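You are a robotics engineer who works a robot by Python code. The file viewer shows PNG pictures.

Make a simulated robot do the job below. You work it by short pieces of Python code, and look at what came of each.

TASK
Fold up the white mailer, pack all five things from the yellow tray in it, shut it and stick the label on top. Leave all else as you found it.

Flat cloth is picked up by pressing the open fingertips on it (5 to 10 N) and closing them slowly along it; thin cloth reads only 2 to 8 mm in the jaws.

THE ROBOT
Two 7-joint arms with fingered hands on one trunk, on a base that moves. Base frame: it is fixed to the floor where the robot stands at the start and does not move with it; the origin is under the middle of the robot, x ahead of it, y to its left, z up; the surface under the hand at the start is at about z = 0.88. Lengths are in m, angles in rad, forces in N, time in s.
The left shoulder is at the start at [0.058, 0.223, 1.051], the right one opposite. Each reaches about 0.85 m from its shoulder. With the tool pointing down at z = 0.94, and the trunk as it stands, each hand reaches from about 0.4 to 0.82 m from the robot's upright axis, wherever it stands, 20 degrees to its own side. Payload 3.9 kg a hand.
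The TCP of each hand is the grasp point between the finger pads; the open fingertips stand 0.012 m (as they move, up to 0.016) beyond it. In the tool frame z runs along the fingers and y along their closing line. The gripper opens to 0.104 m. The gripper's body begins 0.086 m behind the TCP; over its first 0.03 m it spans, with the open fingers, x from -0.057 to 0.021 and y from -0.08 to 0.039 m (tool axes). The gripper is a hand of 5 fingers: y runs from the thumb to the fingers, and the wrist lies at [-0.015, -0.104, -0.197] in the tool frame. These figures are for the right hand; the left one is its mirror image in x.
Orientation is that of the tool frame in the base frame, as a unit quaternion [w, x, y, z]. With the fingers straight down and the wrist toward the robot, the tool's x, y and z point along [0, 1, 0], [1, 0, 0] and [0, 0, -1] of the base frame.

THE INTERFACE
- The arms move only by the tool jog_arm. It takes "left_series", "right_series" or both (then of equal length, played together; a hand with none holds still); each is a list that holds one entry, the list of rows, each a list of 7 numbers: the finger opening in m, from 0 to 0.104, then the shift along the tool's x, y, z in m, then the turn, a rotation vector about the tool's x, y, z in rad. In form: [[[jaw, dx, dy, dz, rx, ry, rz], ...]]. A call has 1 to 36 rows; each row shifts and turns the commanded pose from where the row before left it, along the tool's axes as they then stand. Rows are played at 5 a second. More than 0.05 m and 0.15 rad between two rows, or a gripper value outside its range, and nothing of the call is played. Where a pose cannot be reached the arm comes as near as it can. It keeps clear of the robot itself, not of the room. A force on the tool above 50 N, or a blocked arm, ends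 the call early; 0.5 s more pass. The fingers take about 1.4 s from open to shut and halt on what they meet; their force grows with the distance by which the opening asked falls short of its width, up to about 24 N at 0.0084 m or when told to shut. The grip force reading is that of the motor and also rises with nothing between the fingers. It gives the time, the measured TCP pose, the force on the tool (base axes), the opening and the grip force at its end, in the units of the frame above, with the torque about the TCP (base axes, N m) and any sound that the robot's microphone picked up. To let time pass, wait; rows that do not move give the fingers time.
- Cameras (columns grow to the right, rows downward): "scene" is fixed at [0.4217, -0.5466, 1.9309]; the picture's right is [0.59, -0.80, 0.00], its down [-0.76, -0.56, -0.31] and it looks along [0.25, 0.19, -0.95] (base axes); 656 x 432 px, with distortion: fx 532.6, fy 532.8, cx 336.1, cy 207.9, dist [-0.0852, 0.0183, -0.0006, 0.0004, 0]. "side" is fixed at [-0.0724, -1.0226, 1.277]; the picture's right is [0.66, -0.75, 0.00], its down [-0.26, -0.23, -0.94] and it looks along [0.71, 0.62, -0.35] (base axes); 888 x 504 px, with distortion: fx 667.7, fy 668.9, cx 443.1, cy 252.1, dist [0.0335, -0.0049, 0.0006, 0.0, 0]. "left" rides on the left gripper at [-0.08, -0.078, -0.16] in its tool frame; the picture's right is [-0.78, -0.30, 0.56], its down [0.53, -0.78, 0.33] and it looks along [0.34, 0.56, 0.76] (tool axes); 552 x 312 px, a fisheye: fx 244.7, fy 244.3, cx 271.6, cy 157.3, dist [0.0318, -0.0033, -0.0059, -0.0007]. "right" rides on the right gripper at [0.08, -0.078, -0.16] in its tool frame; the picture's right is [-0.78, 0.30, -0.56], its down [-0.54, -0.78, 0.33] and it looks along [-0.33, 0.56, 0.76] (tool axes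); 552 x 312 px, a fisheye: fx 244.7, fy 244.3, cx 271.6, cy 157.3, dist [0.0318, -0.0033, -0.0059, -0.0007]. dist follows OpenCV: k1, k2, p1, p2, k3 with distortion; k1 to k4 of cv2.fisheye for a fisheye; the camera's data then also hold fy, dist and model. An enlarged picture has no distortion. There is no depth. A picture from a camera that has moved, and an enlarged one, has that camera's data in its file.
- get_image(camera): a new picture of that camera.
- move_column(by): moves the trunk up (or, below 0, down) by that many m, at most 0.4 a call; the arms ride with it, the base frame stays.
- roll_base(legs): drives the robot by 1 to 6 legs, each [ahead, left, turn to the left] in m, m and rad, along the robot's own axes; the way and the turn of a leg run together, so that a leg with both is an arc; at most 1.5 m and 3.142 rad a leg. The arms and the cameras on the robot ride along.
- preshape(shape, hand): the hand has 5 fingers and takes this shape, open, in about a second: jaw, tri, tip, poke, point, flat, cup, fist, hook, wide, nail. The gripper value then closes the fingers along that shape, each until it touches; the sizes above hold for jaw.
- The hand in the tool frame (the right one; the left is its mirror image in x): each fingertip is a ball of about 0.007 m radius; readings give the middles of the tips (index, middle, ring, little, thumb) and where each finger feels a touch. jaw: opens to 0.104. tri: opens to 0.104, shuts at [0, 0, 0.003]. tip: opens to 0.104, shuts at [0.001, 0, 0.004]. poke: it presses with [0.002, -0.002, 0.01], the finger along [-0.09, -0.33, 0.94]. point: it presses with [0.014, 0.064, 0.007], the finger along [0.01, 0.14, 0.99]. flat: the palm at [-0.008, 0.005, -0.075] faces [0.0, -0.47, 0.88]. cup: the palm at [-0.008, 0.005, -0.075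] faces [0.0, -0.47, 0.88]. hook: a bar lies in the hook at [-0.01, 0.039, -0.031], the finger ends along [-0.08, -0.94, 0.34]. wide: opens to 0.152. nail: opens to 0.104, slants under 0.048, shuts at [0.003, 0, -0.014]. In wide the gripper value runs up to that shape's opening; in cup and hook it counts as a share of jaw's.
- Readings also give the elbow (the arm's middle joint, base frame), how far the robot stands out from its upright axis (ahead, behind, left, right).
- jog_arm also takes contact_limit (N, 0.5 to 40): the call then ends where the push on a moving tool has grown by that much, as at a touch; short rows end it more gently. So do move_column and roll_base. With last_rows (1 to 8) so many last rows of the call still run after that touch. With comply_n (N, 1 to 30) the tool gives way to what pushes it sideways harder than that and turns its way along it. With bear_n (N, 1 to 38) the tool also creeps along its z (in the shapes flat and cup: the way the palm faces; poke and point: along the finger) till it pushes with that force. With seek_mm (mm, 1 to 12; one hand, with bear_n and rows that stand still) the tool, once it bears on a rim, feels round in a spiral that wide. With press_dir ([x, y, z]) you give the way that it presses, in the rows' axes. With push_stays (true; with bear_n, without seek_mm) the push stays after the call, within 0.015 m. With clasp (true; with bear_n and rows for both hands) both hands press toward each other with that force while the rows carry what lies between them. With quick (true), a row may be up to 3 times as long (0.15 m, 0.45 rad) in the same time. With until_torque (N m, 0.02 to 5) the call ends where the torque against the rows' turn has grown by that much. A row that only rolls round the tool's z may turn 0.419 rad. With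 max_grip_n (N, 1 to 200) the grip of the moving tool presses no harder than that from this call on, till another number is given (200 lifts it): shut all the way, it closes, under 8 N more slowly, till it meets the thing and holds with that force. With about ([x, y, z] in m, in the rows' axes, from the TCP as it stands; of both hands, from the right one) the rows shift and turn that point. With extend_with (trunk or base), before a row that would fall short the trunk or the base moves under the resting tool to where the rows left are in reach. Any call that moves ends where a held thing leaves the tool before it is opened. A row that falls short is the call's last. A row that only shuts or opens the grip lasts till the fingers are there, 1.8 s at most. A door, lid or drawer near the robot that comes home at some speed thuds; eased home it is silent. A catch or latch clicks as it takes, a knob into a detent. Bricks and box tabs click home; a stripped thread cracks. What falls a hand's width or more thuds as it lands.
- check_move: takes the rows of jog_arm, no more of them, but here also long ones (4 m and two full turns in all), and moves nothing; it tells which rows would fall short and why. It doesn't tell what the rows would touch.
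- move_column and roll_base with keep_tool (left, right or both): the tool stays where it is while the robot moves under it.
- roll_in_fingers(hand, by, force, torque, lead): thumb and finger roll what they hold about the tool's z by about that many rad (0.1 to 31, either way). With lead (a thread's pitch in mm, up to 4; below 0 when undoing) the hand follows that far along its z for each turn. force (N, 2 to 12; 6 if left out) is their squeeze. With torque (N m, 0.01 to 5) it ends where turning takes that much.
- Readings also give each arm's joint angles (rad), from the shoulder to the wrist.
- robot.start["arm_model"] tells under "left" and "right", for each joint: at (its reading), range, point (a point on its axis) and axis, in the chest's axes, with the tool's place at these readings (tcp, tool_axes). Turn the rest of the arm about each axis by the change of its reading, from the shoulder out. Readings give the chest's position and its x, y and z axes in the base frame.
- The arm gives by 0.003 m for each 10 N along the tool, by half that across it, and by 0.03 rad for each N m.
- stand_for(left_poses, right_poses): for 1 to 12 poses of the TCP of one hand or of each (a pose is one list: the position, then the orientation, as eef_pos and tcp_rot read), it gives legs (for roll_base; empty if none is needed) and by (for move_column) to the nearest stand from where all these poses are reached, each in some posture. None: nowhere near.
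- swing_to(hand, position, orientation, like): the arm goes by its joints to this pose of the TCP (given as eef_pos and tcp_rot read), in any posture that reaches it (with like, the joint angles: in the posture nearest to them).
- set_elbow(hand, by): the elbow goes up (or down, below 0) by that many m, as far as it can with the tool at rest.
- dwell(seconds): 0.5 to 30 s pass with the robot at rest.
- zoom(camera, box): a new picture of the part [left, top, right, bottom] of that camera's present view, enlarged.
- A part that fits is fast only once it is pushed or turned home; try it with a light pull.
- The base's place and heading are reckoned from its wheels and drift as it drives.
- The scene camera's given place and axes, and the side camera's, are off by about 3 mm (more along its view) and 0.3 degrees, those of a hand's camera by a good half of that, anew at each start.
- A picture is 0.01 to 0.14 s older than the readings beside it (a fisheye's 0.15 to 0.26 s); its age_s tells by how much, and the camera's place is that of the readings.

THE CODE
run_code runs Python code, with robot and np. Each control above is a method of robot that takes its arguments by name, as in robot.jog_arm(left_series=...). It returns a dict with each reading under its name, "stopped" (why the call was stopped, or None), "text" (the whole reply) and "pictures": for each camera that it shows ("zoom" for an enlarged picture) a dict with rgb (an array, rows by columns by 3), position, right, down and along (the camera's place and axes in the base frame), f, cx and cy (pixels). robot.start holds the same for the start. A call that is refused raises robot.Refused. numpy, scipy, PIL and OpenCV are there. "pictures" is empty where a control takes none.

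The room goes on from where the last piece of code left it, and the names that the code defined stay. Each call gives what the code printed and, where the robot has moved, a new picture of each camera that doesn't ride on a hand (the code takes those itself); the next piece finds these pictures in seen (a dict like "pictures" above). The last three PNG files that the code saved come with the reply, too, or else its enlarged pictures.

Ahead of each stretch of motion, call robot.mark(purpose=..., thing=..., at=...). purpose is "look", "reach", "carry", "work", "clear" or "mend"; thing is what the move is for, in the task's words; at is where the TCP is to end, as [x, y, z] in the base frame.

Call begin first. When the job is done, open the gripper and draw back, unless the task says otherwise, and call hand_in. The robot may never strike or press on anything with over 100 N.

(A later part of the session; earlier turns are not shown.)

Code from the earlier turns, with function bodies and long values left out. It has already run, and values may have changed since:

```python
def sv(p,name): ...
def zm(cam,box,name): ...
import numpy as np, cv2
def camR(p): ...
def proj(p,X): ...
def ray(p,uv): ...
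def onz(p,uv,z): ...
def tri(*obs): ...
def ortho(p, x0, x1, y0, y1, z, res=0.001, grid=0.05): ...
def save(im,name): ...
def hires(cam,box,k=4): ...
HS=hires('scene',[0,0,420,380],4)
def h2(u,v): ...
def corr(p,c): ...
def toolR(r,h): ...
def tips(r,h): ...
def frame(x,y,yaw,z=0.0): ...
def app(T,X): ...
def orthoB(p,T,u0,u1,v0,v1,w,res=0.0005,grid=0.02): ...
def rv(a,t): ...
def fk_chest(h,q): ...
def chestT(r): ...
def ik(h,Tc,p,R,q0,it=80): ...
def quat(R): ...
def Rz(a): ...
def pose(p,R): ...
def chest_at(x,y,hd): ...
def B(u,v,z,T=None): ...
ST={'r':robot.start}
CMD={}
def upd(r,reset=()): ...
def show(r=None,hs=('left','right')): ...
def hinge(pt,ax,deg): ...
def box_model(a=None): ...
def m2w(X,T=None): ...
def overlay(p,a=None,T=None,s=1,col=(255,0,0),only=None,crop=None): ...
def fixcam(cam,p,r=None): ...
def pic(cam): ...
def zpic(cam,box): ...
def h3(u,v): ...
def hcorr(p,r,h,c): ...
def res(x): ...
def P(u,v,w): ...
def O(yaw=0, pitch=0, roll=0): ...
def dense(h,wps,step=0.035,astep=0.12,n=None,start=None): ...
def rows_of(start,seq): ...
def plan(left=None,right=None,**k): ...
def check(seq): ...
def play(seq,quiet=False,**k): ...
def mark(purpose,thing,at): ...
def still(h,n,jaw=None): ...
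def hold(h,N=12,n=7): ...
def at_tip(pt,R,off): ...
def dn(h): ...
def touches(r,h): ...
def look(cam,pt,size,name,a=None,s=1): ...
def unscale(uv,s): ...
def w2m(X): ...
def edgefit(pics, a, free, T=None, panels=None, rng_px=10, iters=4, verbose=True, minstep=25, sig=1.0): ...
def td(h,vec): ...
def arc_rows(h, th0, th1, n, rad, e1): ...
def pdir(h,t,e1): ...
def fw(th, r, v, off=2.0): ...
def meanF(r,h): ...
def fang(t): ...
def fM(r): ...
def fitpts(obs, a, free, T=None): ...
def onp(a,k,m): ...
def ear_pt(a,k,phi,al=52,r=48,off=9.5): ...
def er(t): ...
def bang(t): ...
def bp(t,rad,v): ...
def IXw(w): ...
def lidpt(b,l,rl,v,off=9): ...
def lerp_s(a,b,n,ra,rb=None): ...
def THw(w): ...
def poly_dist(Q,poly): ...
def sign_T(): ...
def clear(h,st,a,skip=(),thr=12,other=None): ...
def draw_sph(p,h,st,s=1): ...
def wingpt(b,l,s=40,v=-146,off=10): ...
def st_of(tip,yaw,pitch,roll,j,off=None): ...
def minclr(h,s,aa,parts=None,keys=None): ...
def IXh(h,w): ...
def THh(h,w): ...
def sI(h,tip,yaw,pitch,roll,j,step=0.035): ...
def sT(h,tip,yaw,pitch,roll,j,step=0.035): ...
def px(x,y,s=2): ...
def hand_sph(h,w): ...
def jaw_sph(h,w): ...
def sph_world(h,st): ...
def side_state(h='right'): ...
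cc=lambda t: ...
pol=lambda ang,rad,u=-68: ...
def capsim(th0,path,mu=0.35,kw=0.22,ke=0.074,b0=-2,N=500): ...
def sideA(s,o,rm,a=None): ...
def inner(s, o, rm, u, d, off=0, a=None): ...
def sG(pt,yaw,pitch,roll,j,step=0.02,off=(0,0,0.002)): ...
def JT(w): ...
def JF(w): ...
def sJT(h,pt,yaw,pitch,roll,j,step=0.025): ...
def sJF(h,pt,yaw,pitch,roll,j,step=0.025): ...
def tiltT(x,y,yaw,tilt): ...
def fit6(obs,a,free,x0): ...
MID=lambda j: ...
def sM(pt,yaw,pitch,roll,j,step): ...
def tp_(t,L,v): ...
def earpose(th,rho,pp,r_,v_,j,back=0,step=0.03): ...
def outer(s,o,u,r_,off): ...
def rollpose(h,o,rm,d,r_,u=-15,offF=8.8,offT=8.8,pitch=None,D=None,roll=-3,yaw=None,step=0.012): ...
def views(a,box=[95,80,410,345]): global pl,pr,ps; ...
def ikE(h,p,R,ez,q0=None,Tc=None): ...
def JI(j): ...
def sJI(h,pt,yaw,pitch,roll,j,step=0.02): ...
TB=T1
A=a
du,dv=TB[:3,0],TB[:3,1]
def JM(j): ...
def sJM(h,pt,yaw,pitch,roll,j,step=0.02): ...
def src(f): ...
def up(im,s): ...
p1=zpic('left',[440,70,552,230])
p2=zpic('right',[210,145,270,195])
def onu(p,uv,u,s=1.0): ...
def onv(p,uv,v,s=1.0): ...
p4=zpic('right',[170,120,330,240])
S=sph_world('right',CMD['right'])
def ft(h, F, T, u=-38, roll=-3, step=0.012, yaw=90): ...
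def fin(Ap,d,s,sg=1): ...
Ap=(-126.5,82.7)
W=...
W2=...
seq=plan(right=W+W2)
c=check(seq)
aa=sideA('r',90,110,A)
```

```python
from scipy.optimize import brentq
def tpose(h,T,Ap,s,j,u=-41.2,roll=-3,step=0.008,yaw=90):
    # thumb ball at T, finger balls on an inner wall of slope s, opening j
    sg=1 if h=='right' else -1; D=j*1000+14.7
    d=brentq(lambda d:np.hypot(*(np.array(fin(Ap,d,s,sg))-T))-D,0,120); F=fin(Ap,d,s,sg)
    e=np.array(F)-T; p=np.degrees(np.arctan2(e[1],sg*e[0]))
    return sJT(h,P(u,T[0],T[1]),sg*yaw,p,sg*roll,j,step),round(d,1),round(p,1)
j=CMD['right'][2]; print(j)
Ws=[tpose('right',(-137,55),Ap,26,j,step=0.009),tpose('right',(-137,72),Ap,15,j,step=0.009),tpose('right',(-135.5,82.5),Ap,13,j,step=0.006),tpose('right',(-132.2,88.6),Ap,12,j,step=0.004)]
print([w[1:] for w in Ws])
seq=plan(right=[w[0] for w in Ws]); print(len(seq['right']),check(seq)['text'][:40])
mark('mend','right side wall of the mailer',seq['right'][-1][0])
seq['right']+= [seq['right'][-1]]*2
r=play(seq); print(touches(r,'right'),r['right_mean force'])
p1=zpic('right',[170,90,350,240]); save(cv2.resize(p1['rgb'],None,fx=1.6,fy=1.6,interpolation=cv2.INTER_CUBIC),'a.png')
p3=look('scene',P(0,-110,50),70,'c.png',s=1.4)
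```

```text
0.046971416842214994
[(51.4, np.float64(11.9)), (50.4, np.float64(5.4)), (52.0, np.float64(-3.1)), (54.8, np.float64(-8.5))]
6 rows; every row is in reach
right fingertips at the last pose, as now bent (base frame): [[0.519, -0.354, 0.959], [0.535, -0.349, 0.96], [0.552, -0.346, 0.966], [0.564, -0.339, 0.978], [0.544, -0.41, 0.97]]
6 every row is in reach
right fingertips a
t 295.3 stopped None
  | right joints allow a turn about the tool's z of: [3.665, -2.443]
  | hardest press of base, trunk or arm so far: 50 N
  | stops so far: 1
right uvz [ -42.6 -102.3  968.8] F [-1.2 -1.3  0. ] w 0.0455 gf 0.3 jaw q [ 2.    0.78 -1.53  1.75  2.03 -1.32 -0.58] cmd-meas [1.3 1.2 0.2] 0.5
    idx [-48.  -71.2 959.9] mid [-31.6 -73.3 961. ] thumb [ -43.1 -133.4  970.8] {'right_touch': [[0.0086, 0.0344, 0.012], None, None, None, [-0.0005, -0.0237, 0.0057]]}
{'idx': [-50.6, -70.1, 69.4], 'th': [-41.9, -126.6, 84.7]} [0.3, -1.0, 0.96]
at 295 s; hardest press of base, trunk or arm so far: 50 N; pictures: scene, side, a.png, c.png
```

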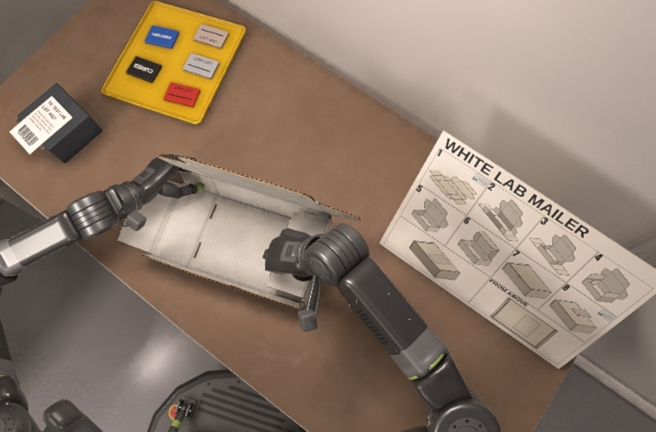

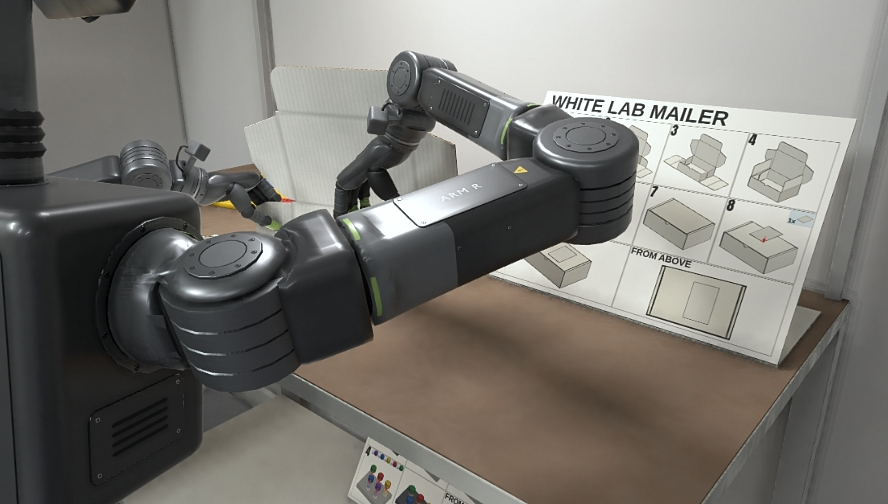

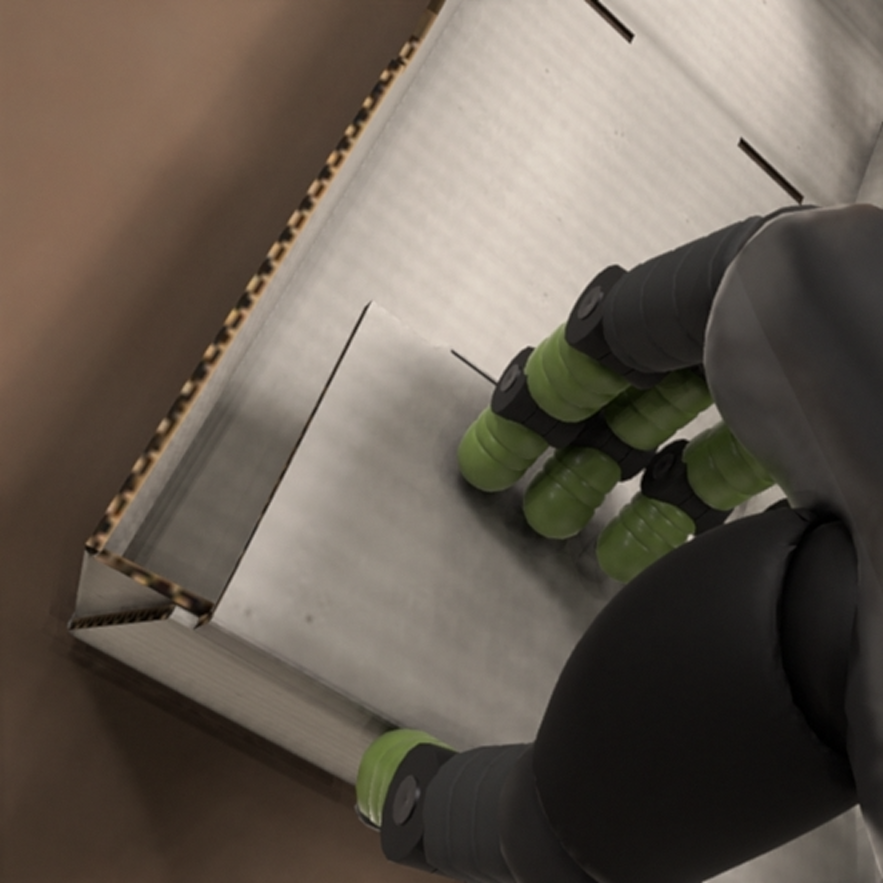

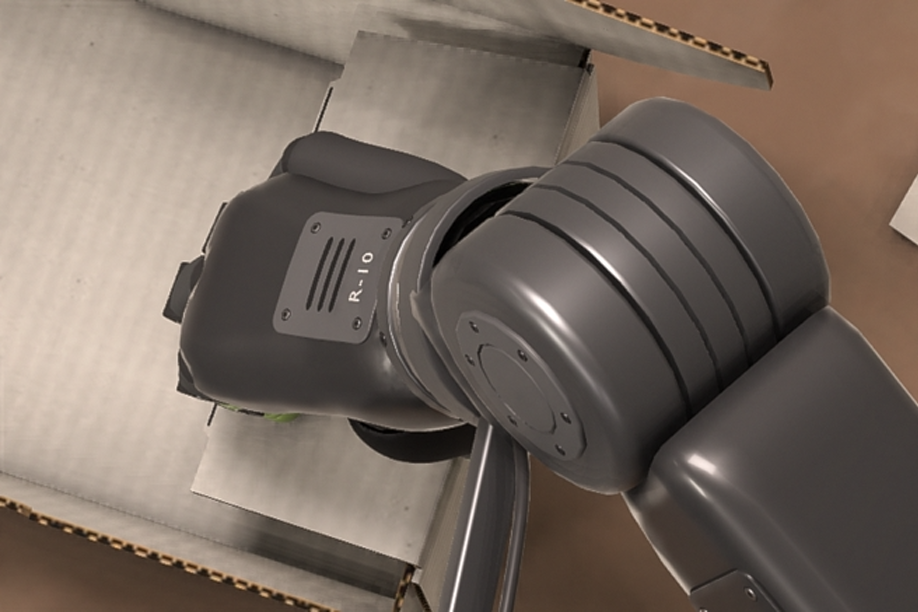

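```python
Ap=(-125.3,84.0)
w,d,p=tpose('right',(-129.8,91.4),Ap,13,j,step=0.003); print(d,p)
mark('work','rim of the right side wall',w[0])
r=play(plan(right=[w])); print(touches(r,'right'))
w2,_,_=tpose('right',(-126.3,91.4),(Ap[0]+3.5,Ap[1]),13,j,step=0.0008)
seq=plan(right=[w2]); seq['right']+=[seq['right'][-1]]*3
r=play(seq,bear_n=14,press_dir=dn('right'),push_stays=True); print(touches(r,'right'),r['right_mean force'])
p1=zpic('right',[170,90,350,240]); save(cv2.resize(p1['rgb'],None,fx=1.6,fy=1.6,interpolation=cv2.INTER_CUBIC),'a.png')
p3=look('scene',P(0,-110,50),70,'c.png',s=1.4)
```

```text
55.6 -11.0
t 296.0 stopped None
  | right joints allow a turn about the tool's z of: [3.665, -2.269]
  | hardest press of base, trunk or arm so far: 50 N
  | stops so far: 1
right uvz [-40.9 -99.  971.5] F [ 0.8 -0.1  1.8] w 0.0451 gf 0.4 jaw q [ 2.02  0.74 -1.54  1.74  2.01 -1.34 -0.56] cmd-meas [-0.5  0.2 -1. ] 0.3
    idx [-46.2 -68.2 961.3] mid [-29.8 -70.3 962.5] thumb [ -40.2 -130.2  973.7] {'right_touch': [[0.0094, 0.0337, 0.0124], None, None, None, [0.0015, -0.0262, 0.0091]]}
{'idx': [-49.6, -68.3, 70.5], 'th': [-42.0, -126.5, 85.5]}
t 298.0 stopped None
  | right joints allow a turn about the tool's z of: [3.665, -2.443]
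  | hardest press of base, trunk or arm so far: 50 N
  | stops so far: 1
right uvz [-40.5 -95.1 963.1] F [ 0.3 -3.8 13.1] w 0.0482 gf 3.4 jaw q [ 2.    0.74 -1.54  1.75  2.   -1.32 -0.56] cmd-meas [0. 0. 0.] 0.0
    idx [-46.4 -68.7 954.3] mid [-29.5 -67.7 956. ] thumb [ -40.6 -130.8  965.7] {'right_touch': [[0.0097, 0.0293, 0.0118], None, None, None, [0.0009, -0.0299, 0.0036]]}
{'idx': [-49.5, -68.6, 63.6], 'th': [-41.4, -125.2, 83.1]} [1.85, -3.94, 12.34]
at 298 s; hardest press of base, trunk or arm so far: 50 N; pictures: scene, side, a.png, c.png
```

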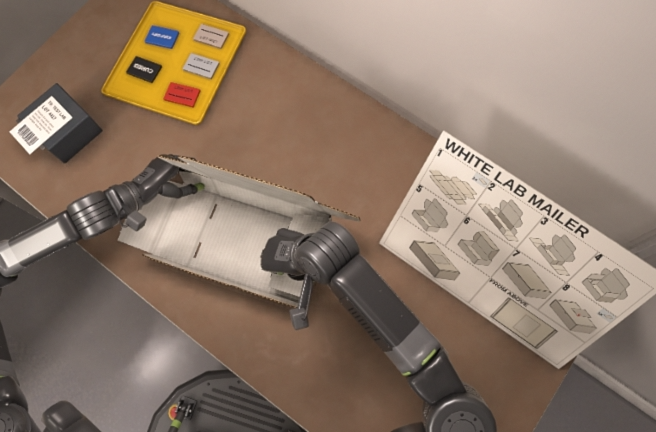

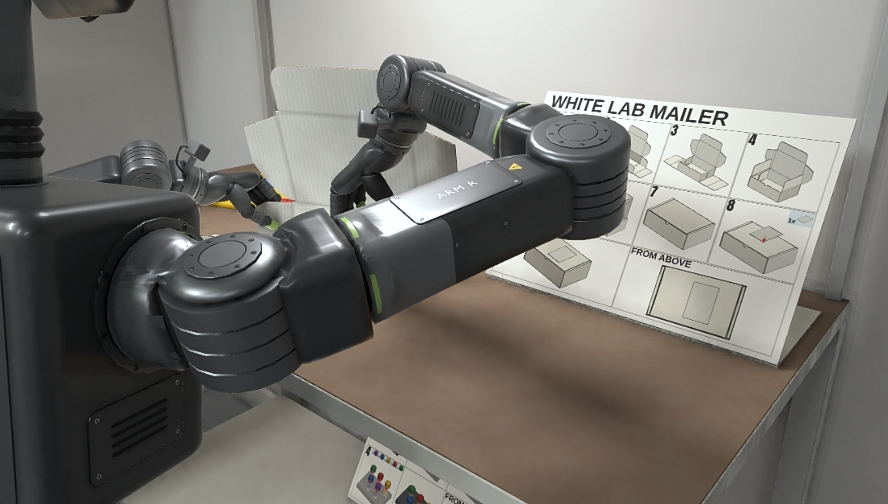

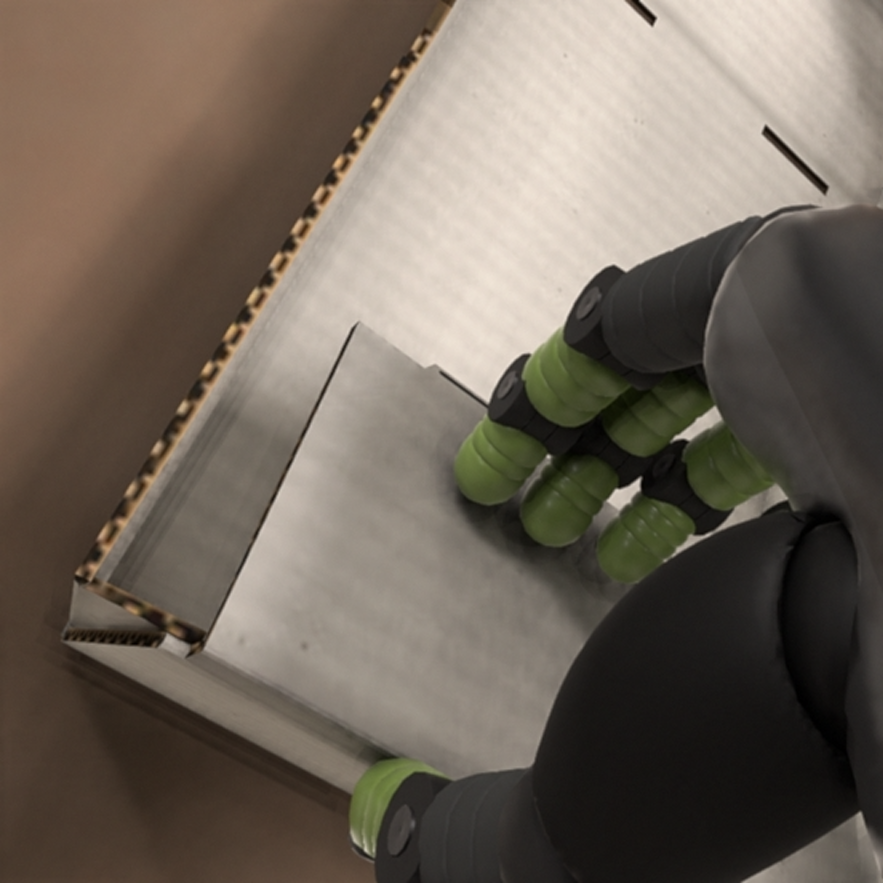

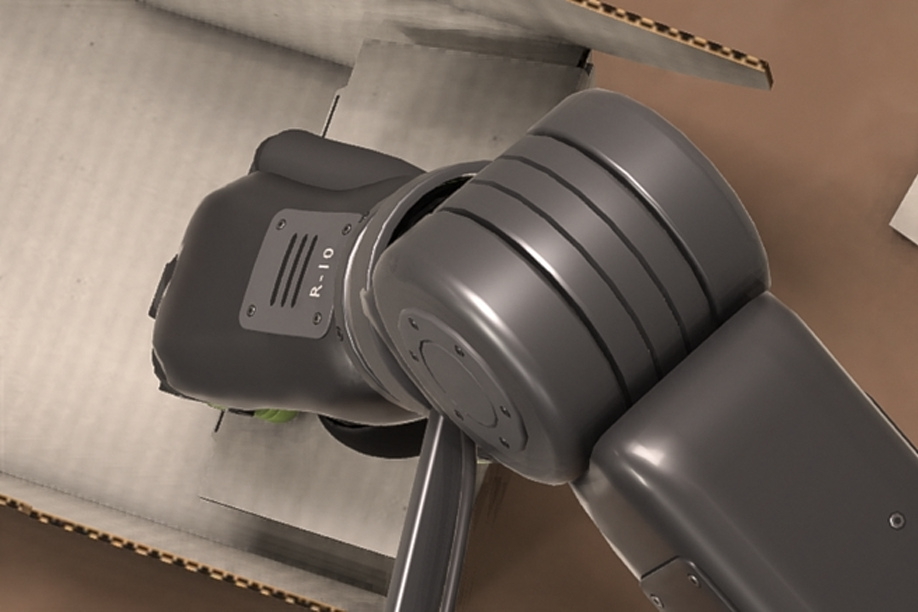

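```python
pA=zpic('right',[175,185,235,235]); save(cv2.resize(pA['rgb'],None,fx=1.6,fy=1.6,interpolation=cv2.INTER_CUBIC),'a.png')
pB=look('side',P(-40,-125,70),45,'b.png')
pC=pic('left'); save(cv2.resize(pC['rgb'][40:240,380:552],None,fx=4,fy=4,interpolation=cv2.INTER_CUBIC),'c.png')
print(ST['r']['right_fingertips'],ST['r']['right_wrist_torque'])
```

```text
[[0.0062, 0.0276, 0.0034], [-0.0108, 0.0283, 0.0024], [-0.0284, 0.0279, 0.0], [-0.0422, 0.0266, -0.0121], [0.0, -0.0356, 0.0041]] [0.07, 0.09, -0.09]
at 298 s; hardest press of base, trunk or arm so far: 50 N; pictures: a.png, b.png, c.png
```

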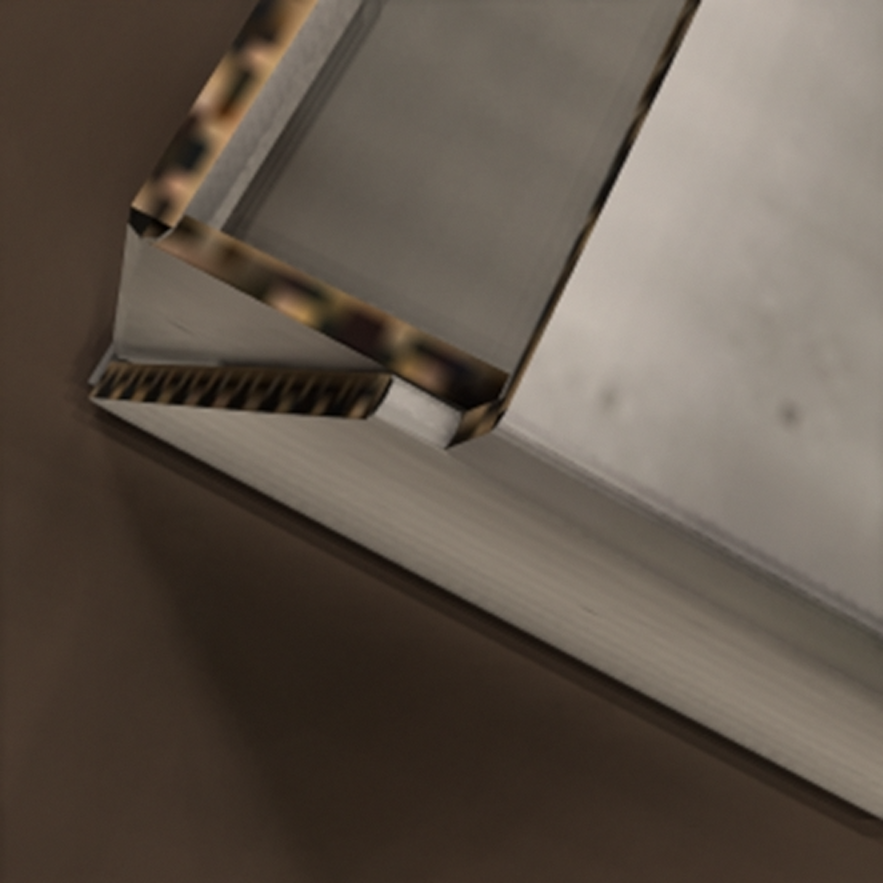

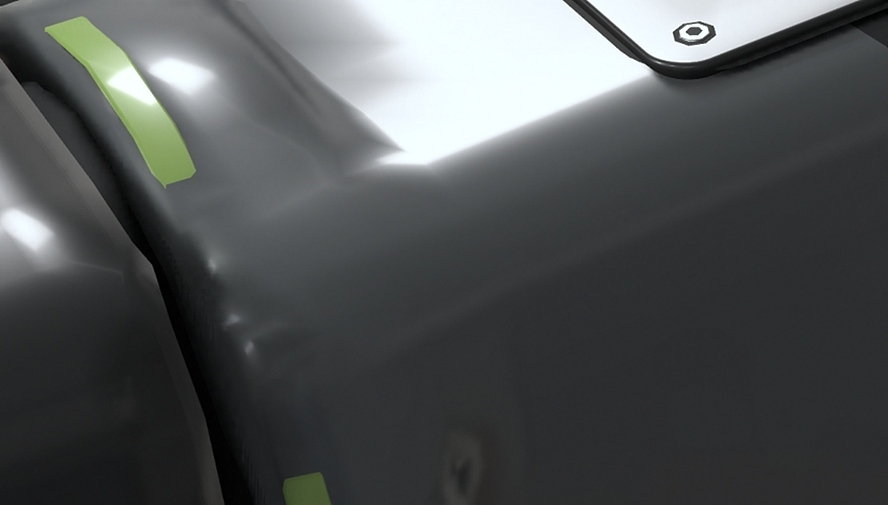

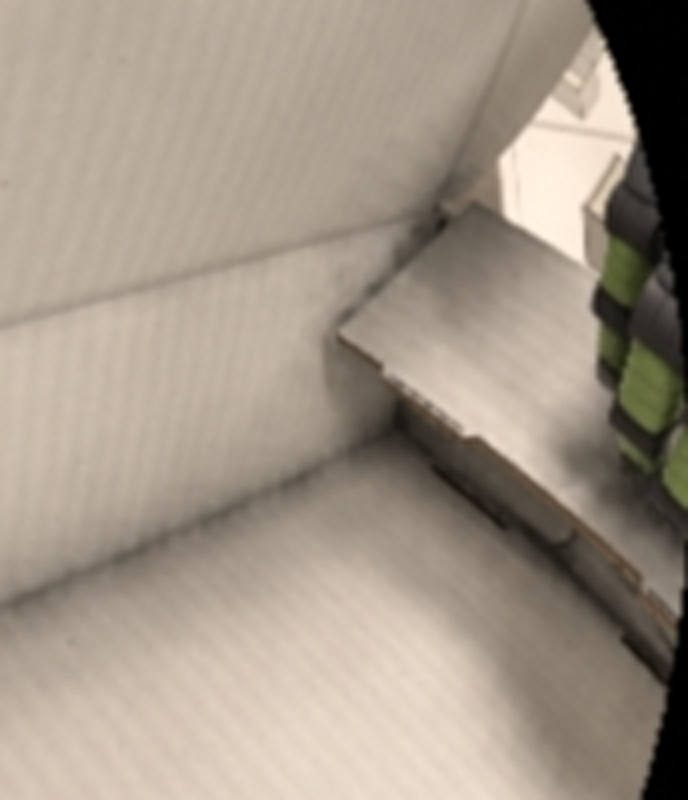

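```python
for n,uv,u in [('base out',(92,399),-83),('outer top out',(376,416),-83),('outer top in',(393,376),-83),('strip low out',(447,447),-79),('strip low in',(462,413),-79),('strip hi out',(492,428),-79),('inner top out',(503,415),-79),('inner top in',(497,400),-79),('inner mid out',(701,0),-77.5)]:
    print(n,np.round(onu(pA,uv,u,1.6),1))
for n,uv,v in [('front top out',(133,208),-121.5),('front top in',(176,225),-121.5),('ear top out0',(158,242),-124),('ear top out1',(393,372),-124),('ear top in0',(185,217),-121.5),('ear top in1',(506,378),-121.5)]:
    print(n,np.round(onv(pA,uv,v,1.6),1))
print(w2m(pA['position']))
aa=sideA('r',90,110,A); aa['f']=80; aa['rr']=30; aa['ir']=80; aa['efr']=88
p1=zpic('right',[170,90,350,240]); save(overlay(p1,aa,s=2),'a.png')
save(overlay(pA,aa,s=2),'b.png')
```

```text
base out [ -83.  -125.1  -16.2]
outer top out [ -83.  -124.    62.1]
outer top in [ -83.  -121.5   61. ]
strip low out [ -79.  -123.9   63.9]
strip low in [ -79.  -121.8   63.2]
strip hi out [ -79.  -122.5   70. ]
inner top out [ -79.  -121.7   70.7]
inner top in [ -79.  -120.8   68.2]
inner mid out [-77.5 -93.   59.3]
front top out [-102.2 -121.5   71.5]
front top in [-100.3 -121.5   73.9]
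ear top out0 [-102.7 -124.    85.8]
ear top out1 [ -89.2 -124.    84.9]
ear top in0 [-100.9 -121.5   78.6]
ear top in1 [ -83.6 -121.5   83.9]
[-130.87608358 -142.17612544  248.97878844]
at 298 s; hardest press of base, trunk or arm so far: 50 N; pictures: a.png, b.png
```

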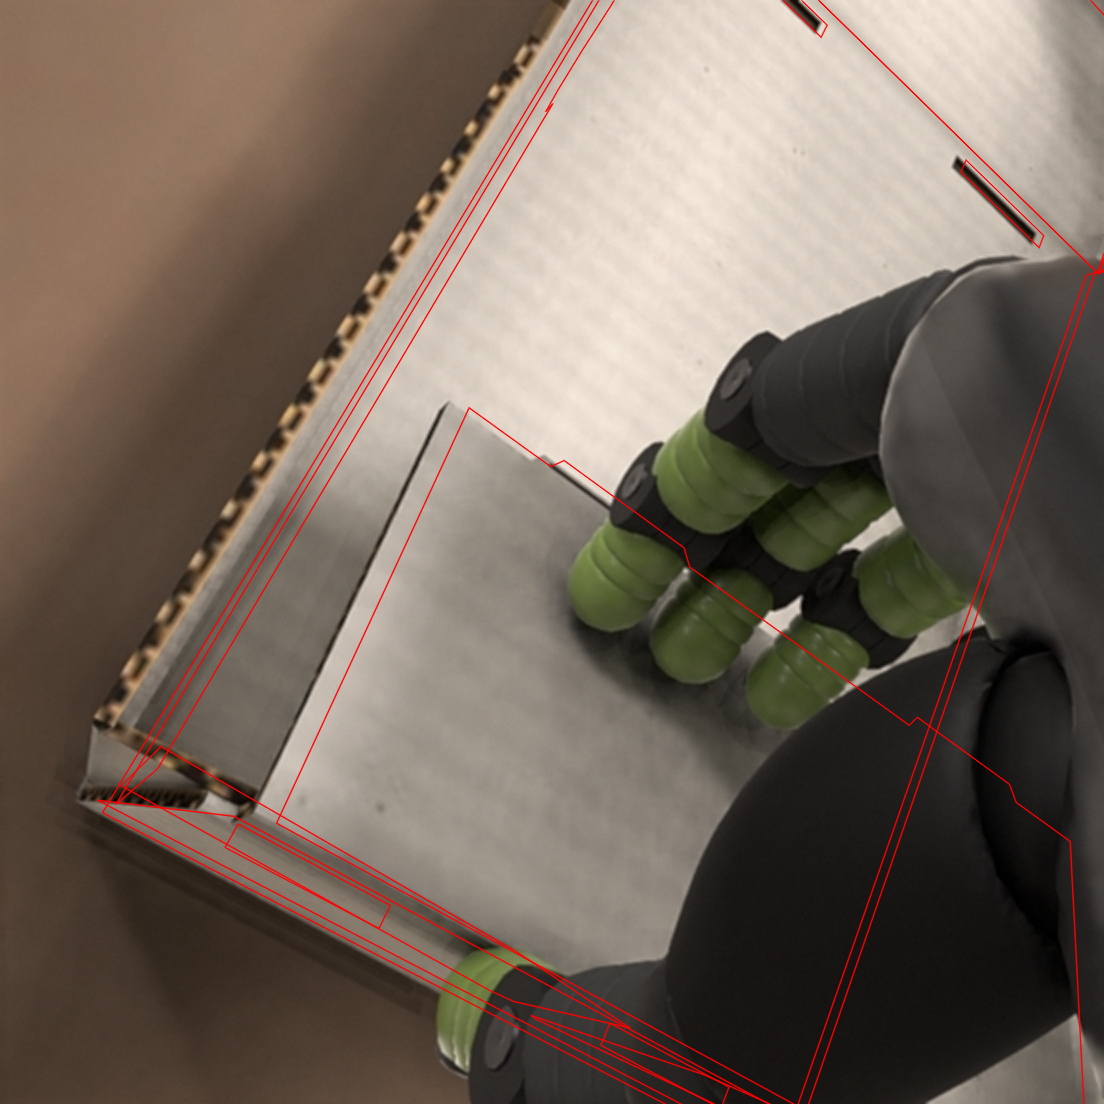

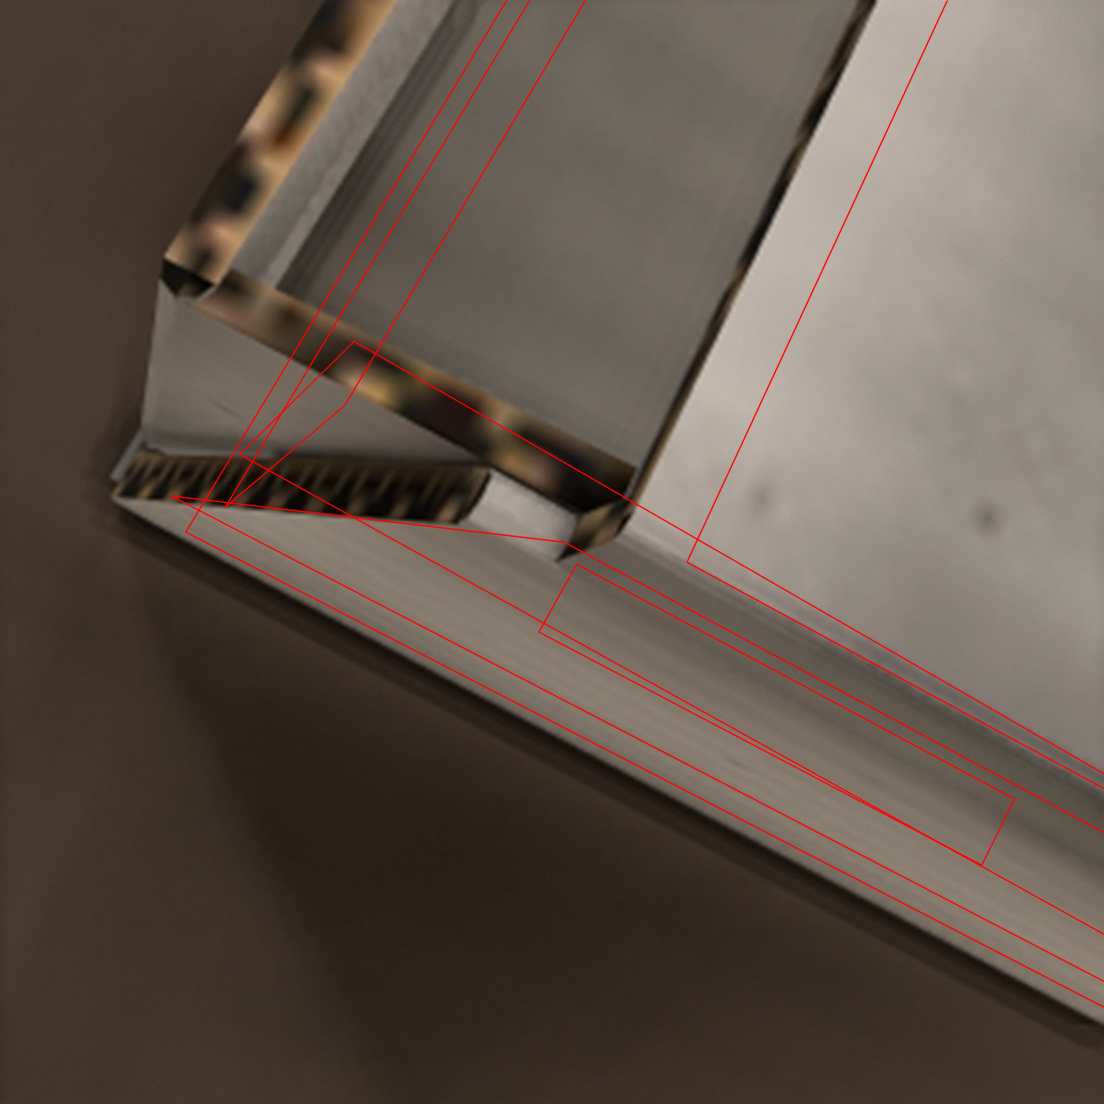

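```python
r=ST['r']
CMD['right'][0]=CMD['right'][0]+np.array([0,0,-0.0046])+0.0006*dv   # the true aim behind the push that stayed
R0=CMD['right'][1]; tp=np.array(r['right_fingertips'])
def about(st,pt_tool,dpitch,shift=(0,0,0),j=None,step=0.004):
    # turn about a tool point by dpitch (deg, about the tool's x) and shift it (box mm)
    R=st[1]@rv([1,0,0],-np.radians(dpitch)); c=st[0]+st[1]@np.array(pt_tool)+TB[:3,:3]@np.array(shift)/1000
    return [c-R@np.array(pt_tool),R,st[2] if j is None else j,step]
w=about(CMD['right'],tp[0],-10.5,(0,0.6,3.2),step=0.003)
print('idx',w2m(w[0]+w[1]@tp[0]),'thumb',w2m(w[0]+w[1]@[0,-0.0305,0.003]))
mark('mend','rim of the right side wall',w[0])
seq=plan(right=[w],astep=0.05); seq['right']+=[seq['right'][-1]]*2
r=play(seq); print(touches(r,'right'),r['right_mean force'],r['right_wrist_torque'],r['right_fingertips'])
p1=zpic('right',[170,90,350,260]); save(cv2.resize(p1['rgb'],None,fx=1.6,fy=1.6,interpolation=cv2.INTER_CUBIC),'a.png')
```

```text
idx [-46.40777475 -67.45288478  70.89818823] thumb [ -41.07816429 -121.4213411    92.65160118]
t 299.3 stopped None
  | right joints allow a turn about the tool's z of: [3.665, -2.269]
  | hardest press of base, trunk or arm so far: 50 N
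  | stops so far: 1
right uvz [-41.3 -91.2 966.3] F [0.4 0.3 3.1] w 0.045 gf 1.0 jaw q [ 2.06  0.62 -1.59  1.7   1.94 -1.45 -0.48] cmd-meas [ 0.6 -0.8  0.1] 0.6
    idx [-47.2 -66.8 952.8] mid [-30.3 -64.9 951.3] thumb [ -41.9 -119.6  974.5] {'right_touch': [[0.0091, 0.0294, 0.0113], None, None, None, None]}
{'idx': [-49.8, -68.0, 62.7]} [0.2, 0.1, 3.98] [0.04, 0.07, 0.0] [[0.0062, 0.0276, 0.0034], [-0.0107, 0.03, 0.0048], [-0.0284, 0.031, 0.0004], [-0.0417, 0.0331, -0.0116], [0.0005, -0.0295, 0.0027]]
at 299 s; hardest press of base, trunk or arm so far: 50 N; pictures: scene, side, a.png
```

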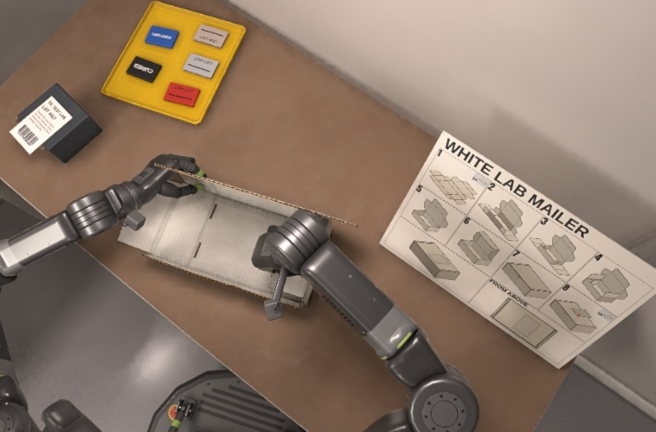

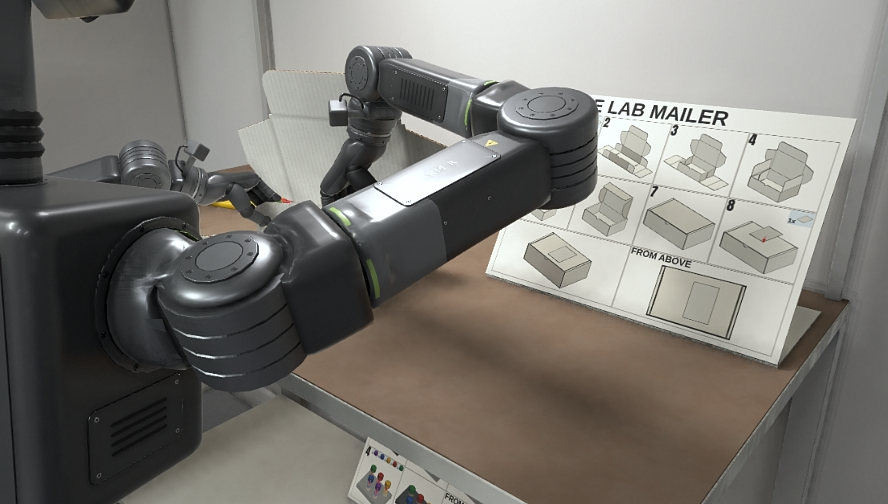

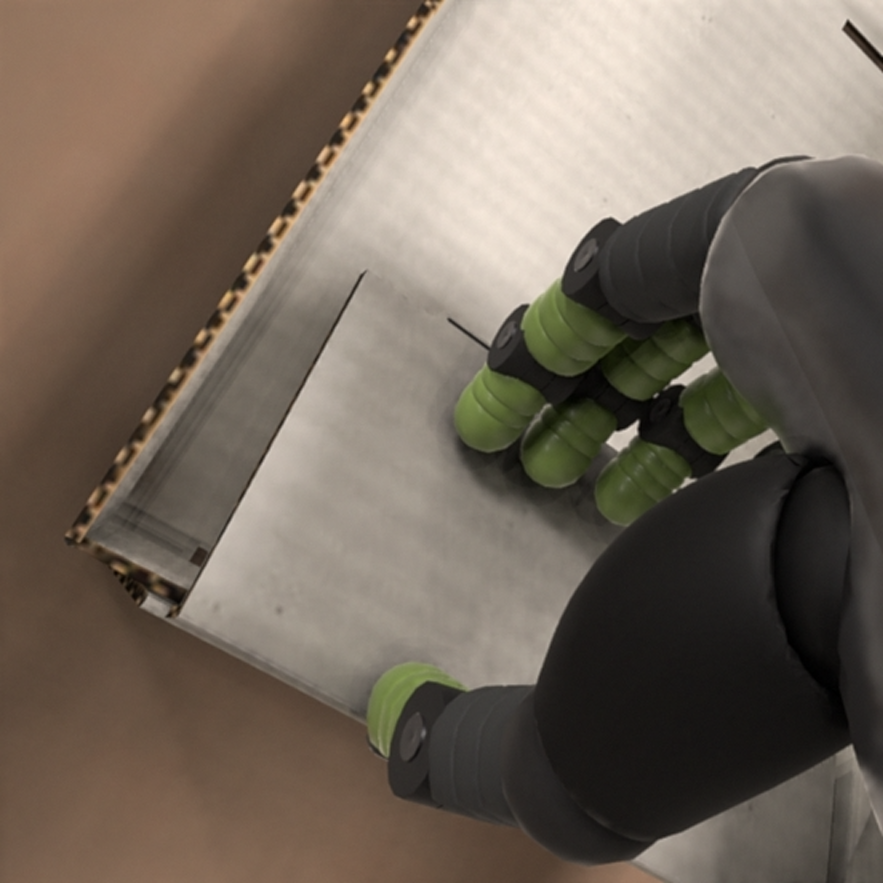

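```python
ps=zpic('scene',[95,80,410,345]); pl=pic('left'); pr=pic('right')
aa=sideA('r',90,110,A); aa['f']=79; aa['rr']=15; aa['ir']=97; aa['efr']=88; aa['b']=87; aa['lid']=18
T1,a1=edgefit([ps],aa,['x','y','yaw','f','b','lid'],panels=['slotl1','slotl-1','il','f','efl','lid','tuck','wl','wr'],rng_px=10)
save(overlay(ps,a1,s=2),'a.png'); save(np.vstack([overlay(pl,a1,s=2),overlay(pr,a1,s=2)]),'b.png')
show(); print(minclr('right',CMD['right'],a1))
```

```text
{'x': 0.5394, 'y': -0.2738, 'yaw': 17.9696, 'f': 77.2925, 'b': 84.9761, 'lid': 22.1179} n 161 inl 158 med 0.31
t 299.3 stopped None
  | right joints allow a turn about the tool's z of: [3.665, -2.269]
  | hardest press of base, trunk or arm so far: 50 N
  | stops so far: 1
left uvz [ 81.1 154.4 914.8] F [-0.7  0.8  2.8] w 0.0055 gf 23.8 jaw q [ 1.25  0.91 -1.01  1.93  0.88 -0.81  1.13] cmd-meas [ 0.2 -2.8 -3.3] 0.4
    idx [ 88.  144.5 920.2] mid [ 89.1 164.3 909.9] thumb [ 75.7 153.1 912.9] {'left_touch': [[-0.0103, 0.0043, 0.0027], [0.0114, 0.0021, 0.0], [0.0268, 0.0, -0.0009], [0.041, 0.0021, -0.0141], [-0.0008, -0.0008, 0.0029]]}
right uvz [-41.3 -91.2 966.3] F [0.4 0.3 3.1] w 0.045 gf 1.0 jaw q [ 2.06  0.62 -1.59  1.7   1.94 -1.45 -0.48] cmd-meas [ 0.6 -0.8  0.1] 0.6
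    idx [-47.2 -66.8 952.8] mid [-30.3 -64.9 951.3] thumb [ -41.9 -119.6  974.5] {'right_touch': [[0.0091, 0.0294, 0.0113], None, None, None, None]}
{'lid': 33, 'tuck': 9, 'wr': 42, 'f': 41, 'efr': 3, 'ebr': 48, 'or': 7, 'ir': 1}
at 299 s; hardest press of base, trunk or arm so far: 50 N; pictures: a.png, b.png
```

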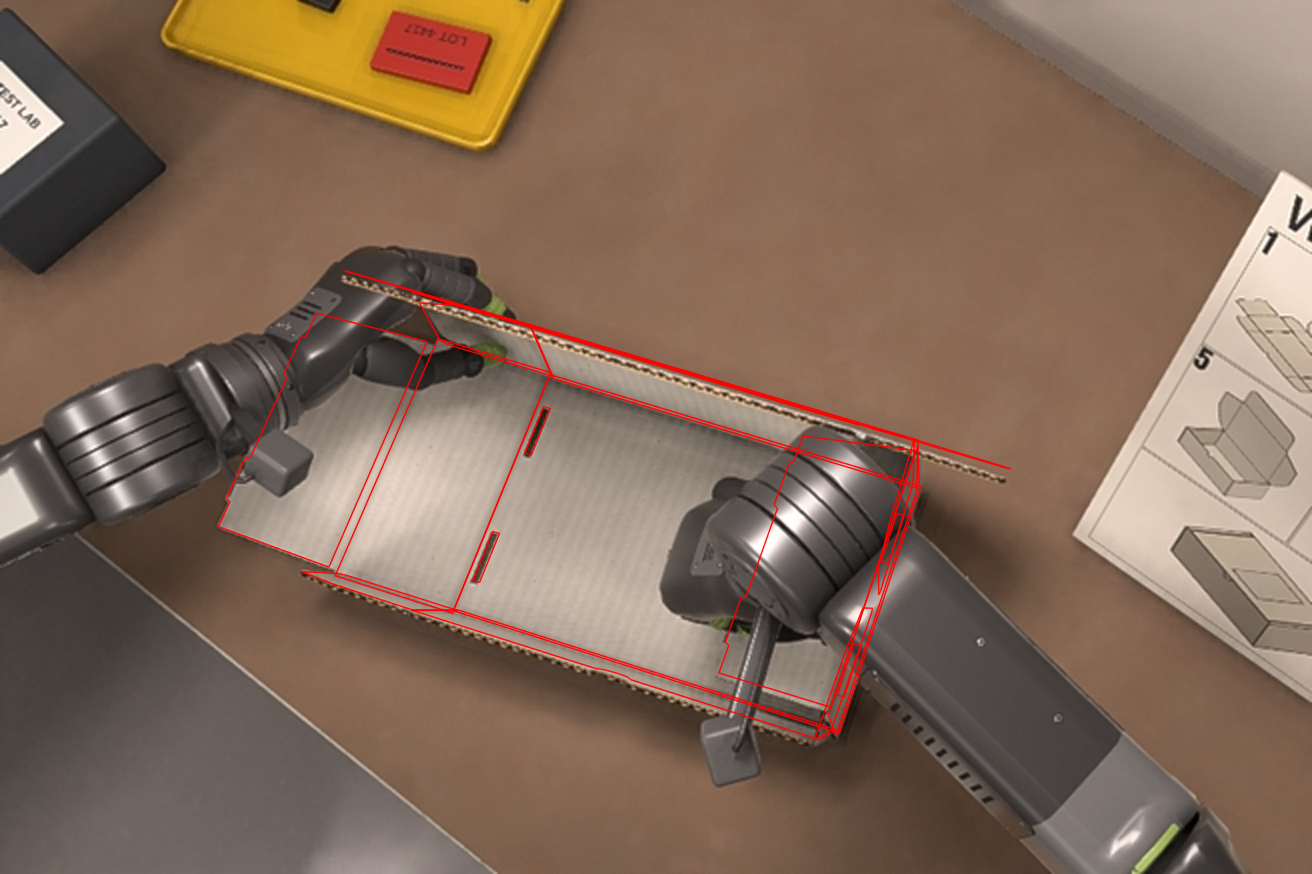

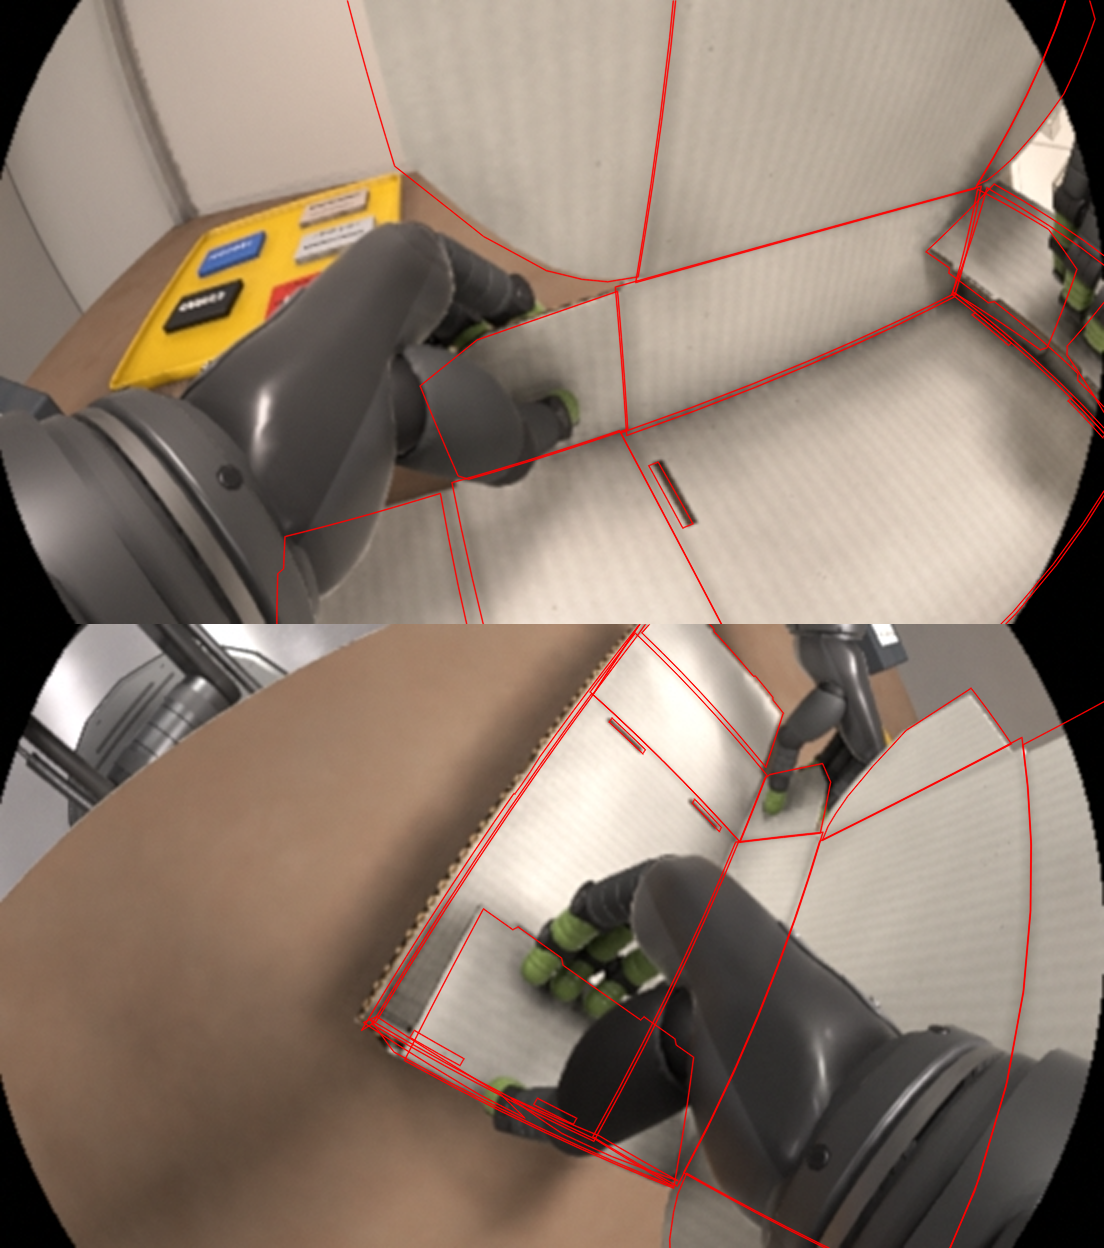

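```python
pA=zpic('right',[180,205,280,275]); im=cv2.resize(pA['rgb'],None,fx=2,fy=2,interpolation=cv2.INTER_CUBIC).copy()
tp=tips(ST['r'],'right')
for X in [tp[4],tp[0]]:
    uv=proj(pA,X)*2; rad=pA['f']*0.0075/np.linalg.norm(X-pA['position'])*2
    cv2.circle(im,(int(uv[0]),int(uv[1])),int(rad),(255,0,0),1); cv2.circle(im,(int(uv[0]),int(uv[1])),2,(255,0,0),1)
for v,c in ((-128,(0,0,255)),(-124,(0,255,255)),(-120,(255,255,0))):
    a_,b_=proj(pA,P(-80,v,85))*2,proj(pA,P(-10,v,85))*2
    cv2.line(im,tuple(int(x) for x in a_),tuple(int(x) for x in b_),c,1)
save(im,'a.png'); print(w2m(pA['position']))
```

```text
[-128.29111926 -104.67530872  258.50578187]
at 299 s; hardest press of base, trunk or arm so far: 50 N; pictures: a.png
```

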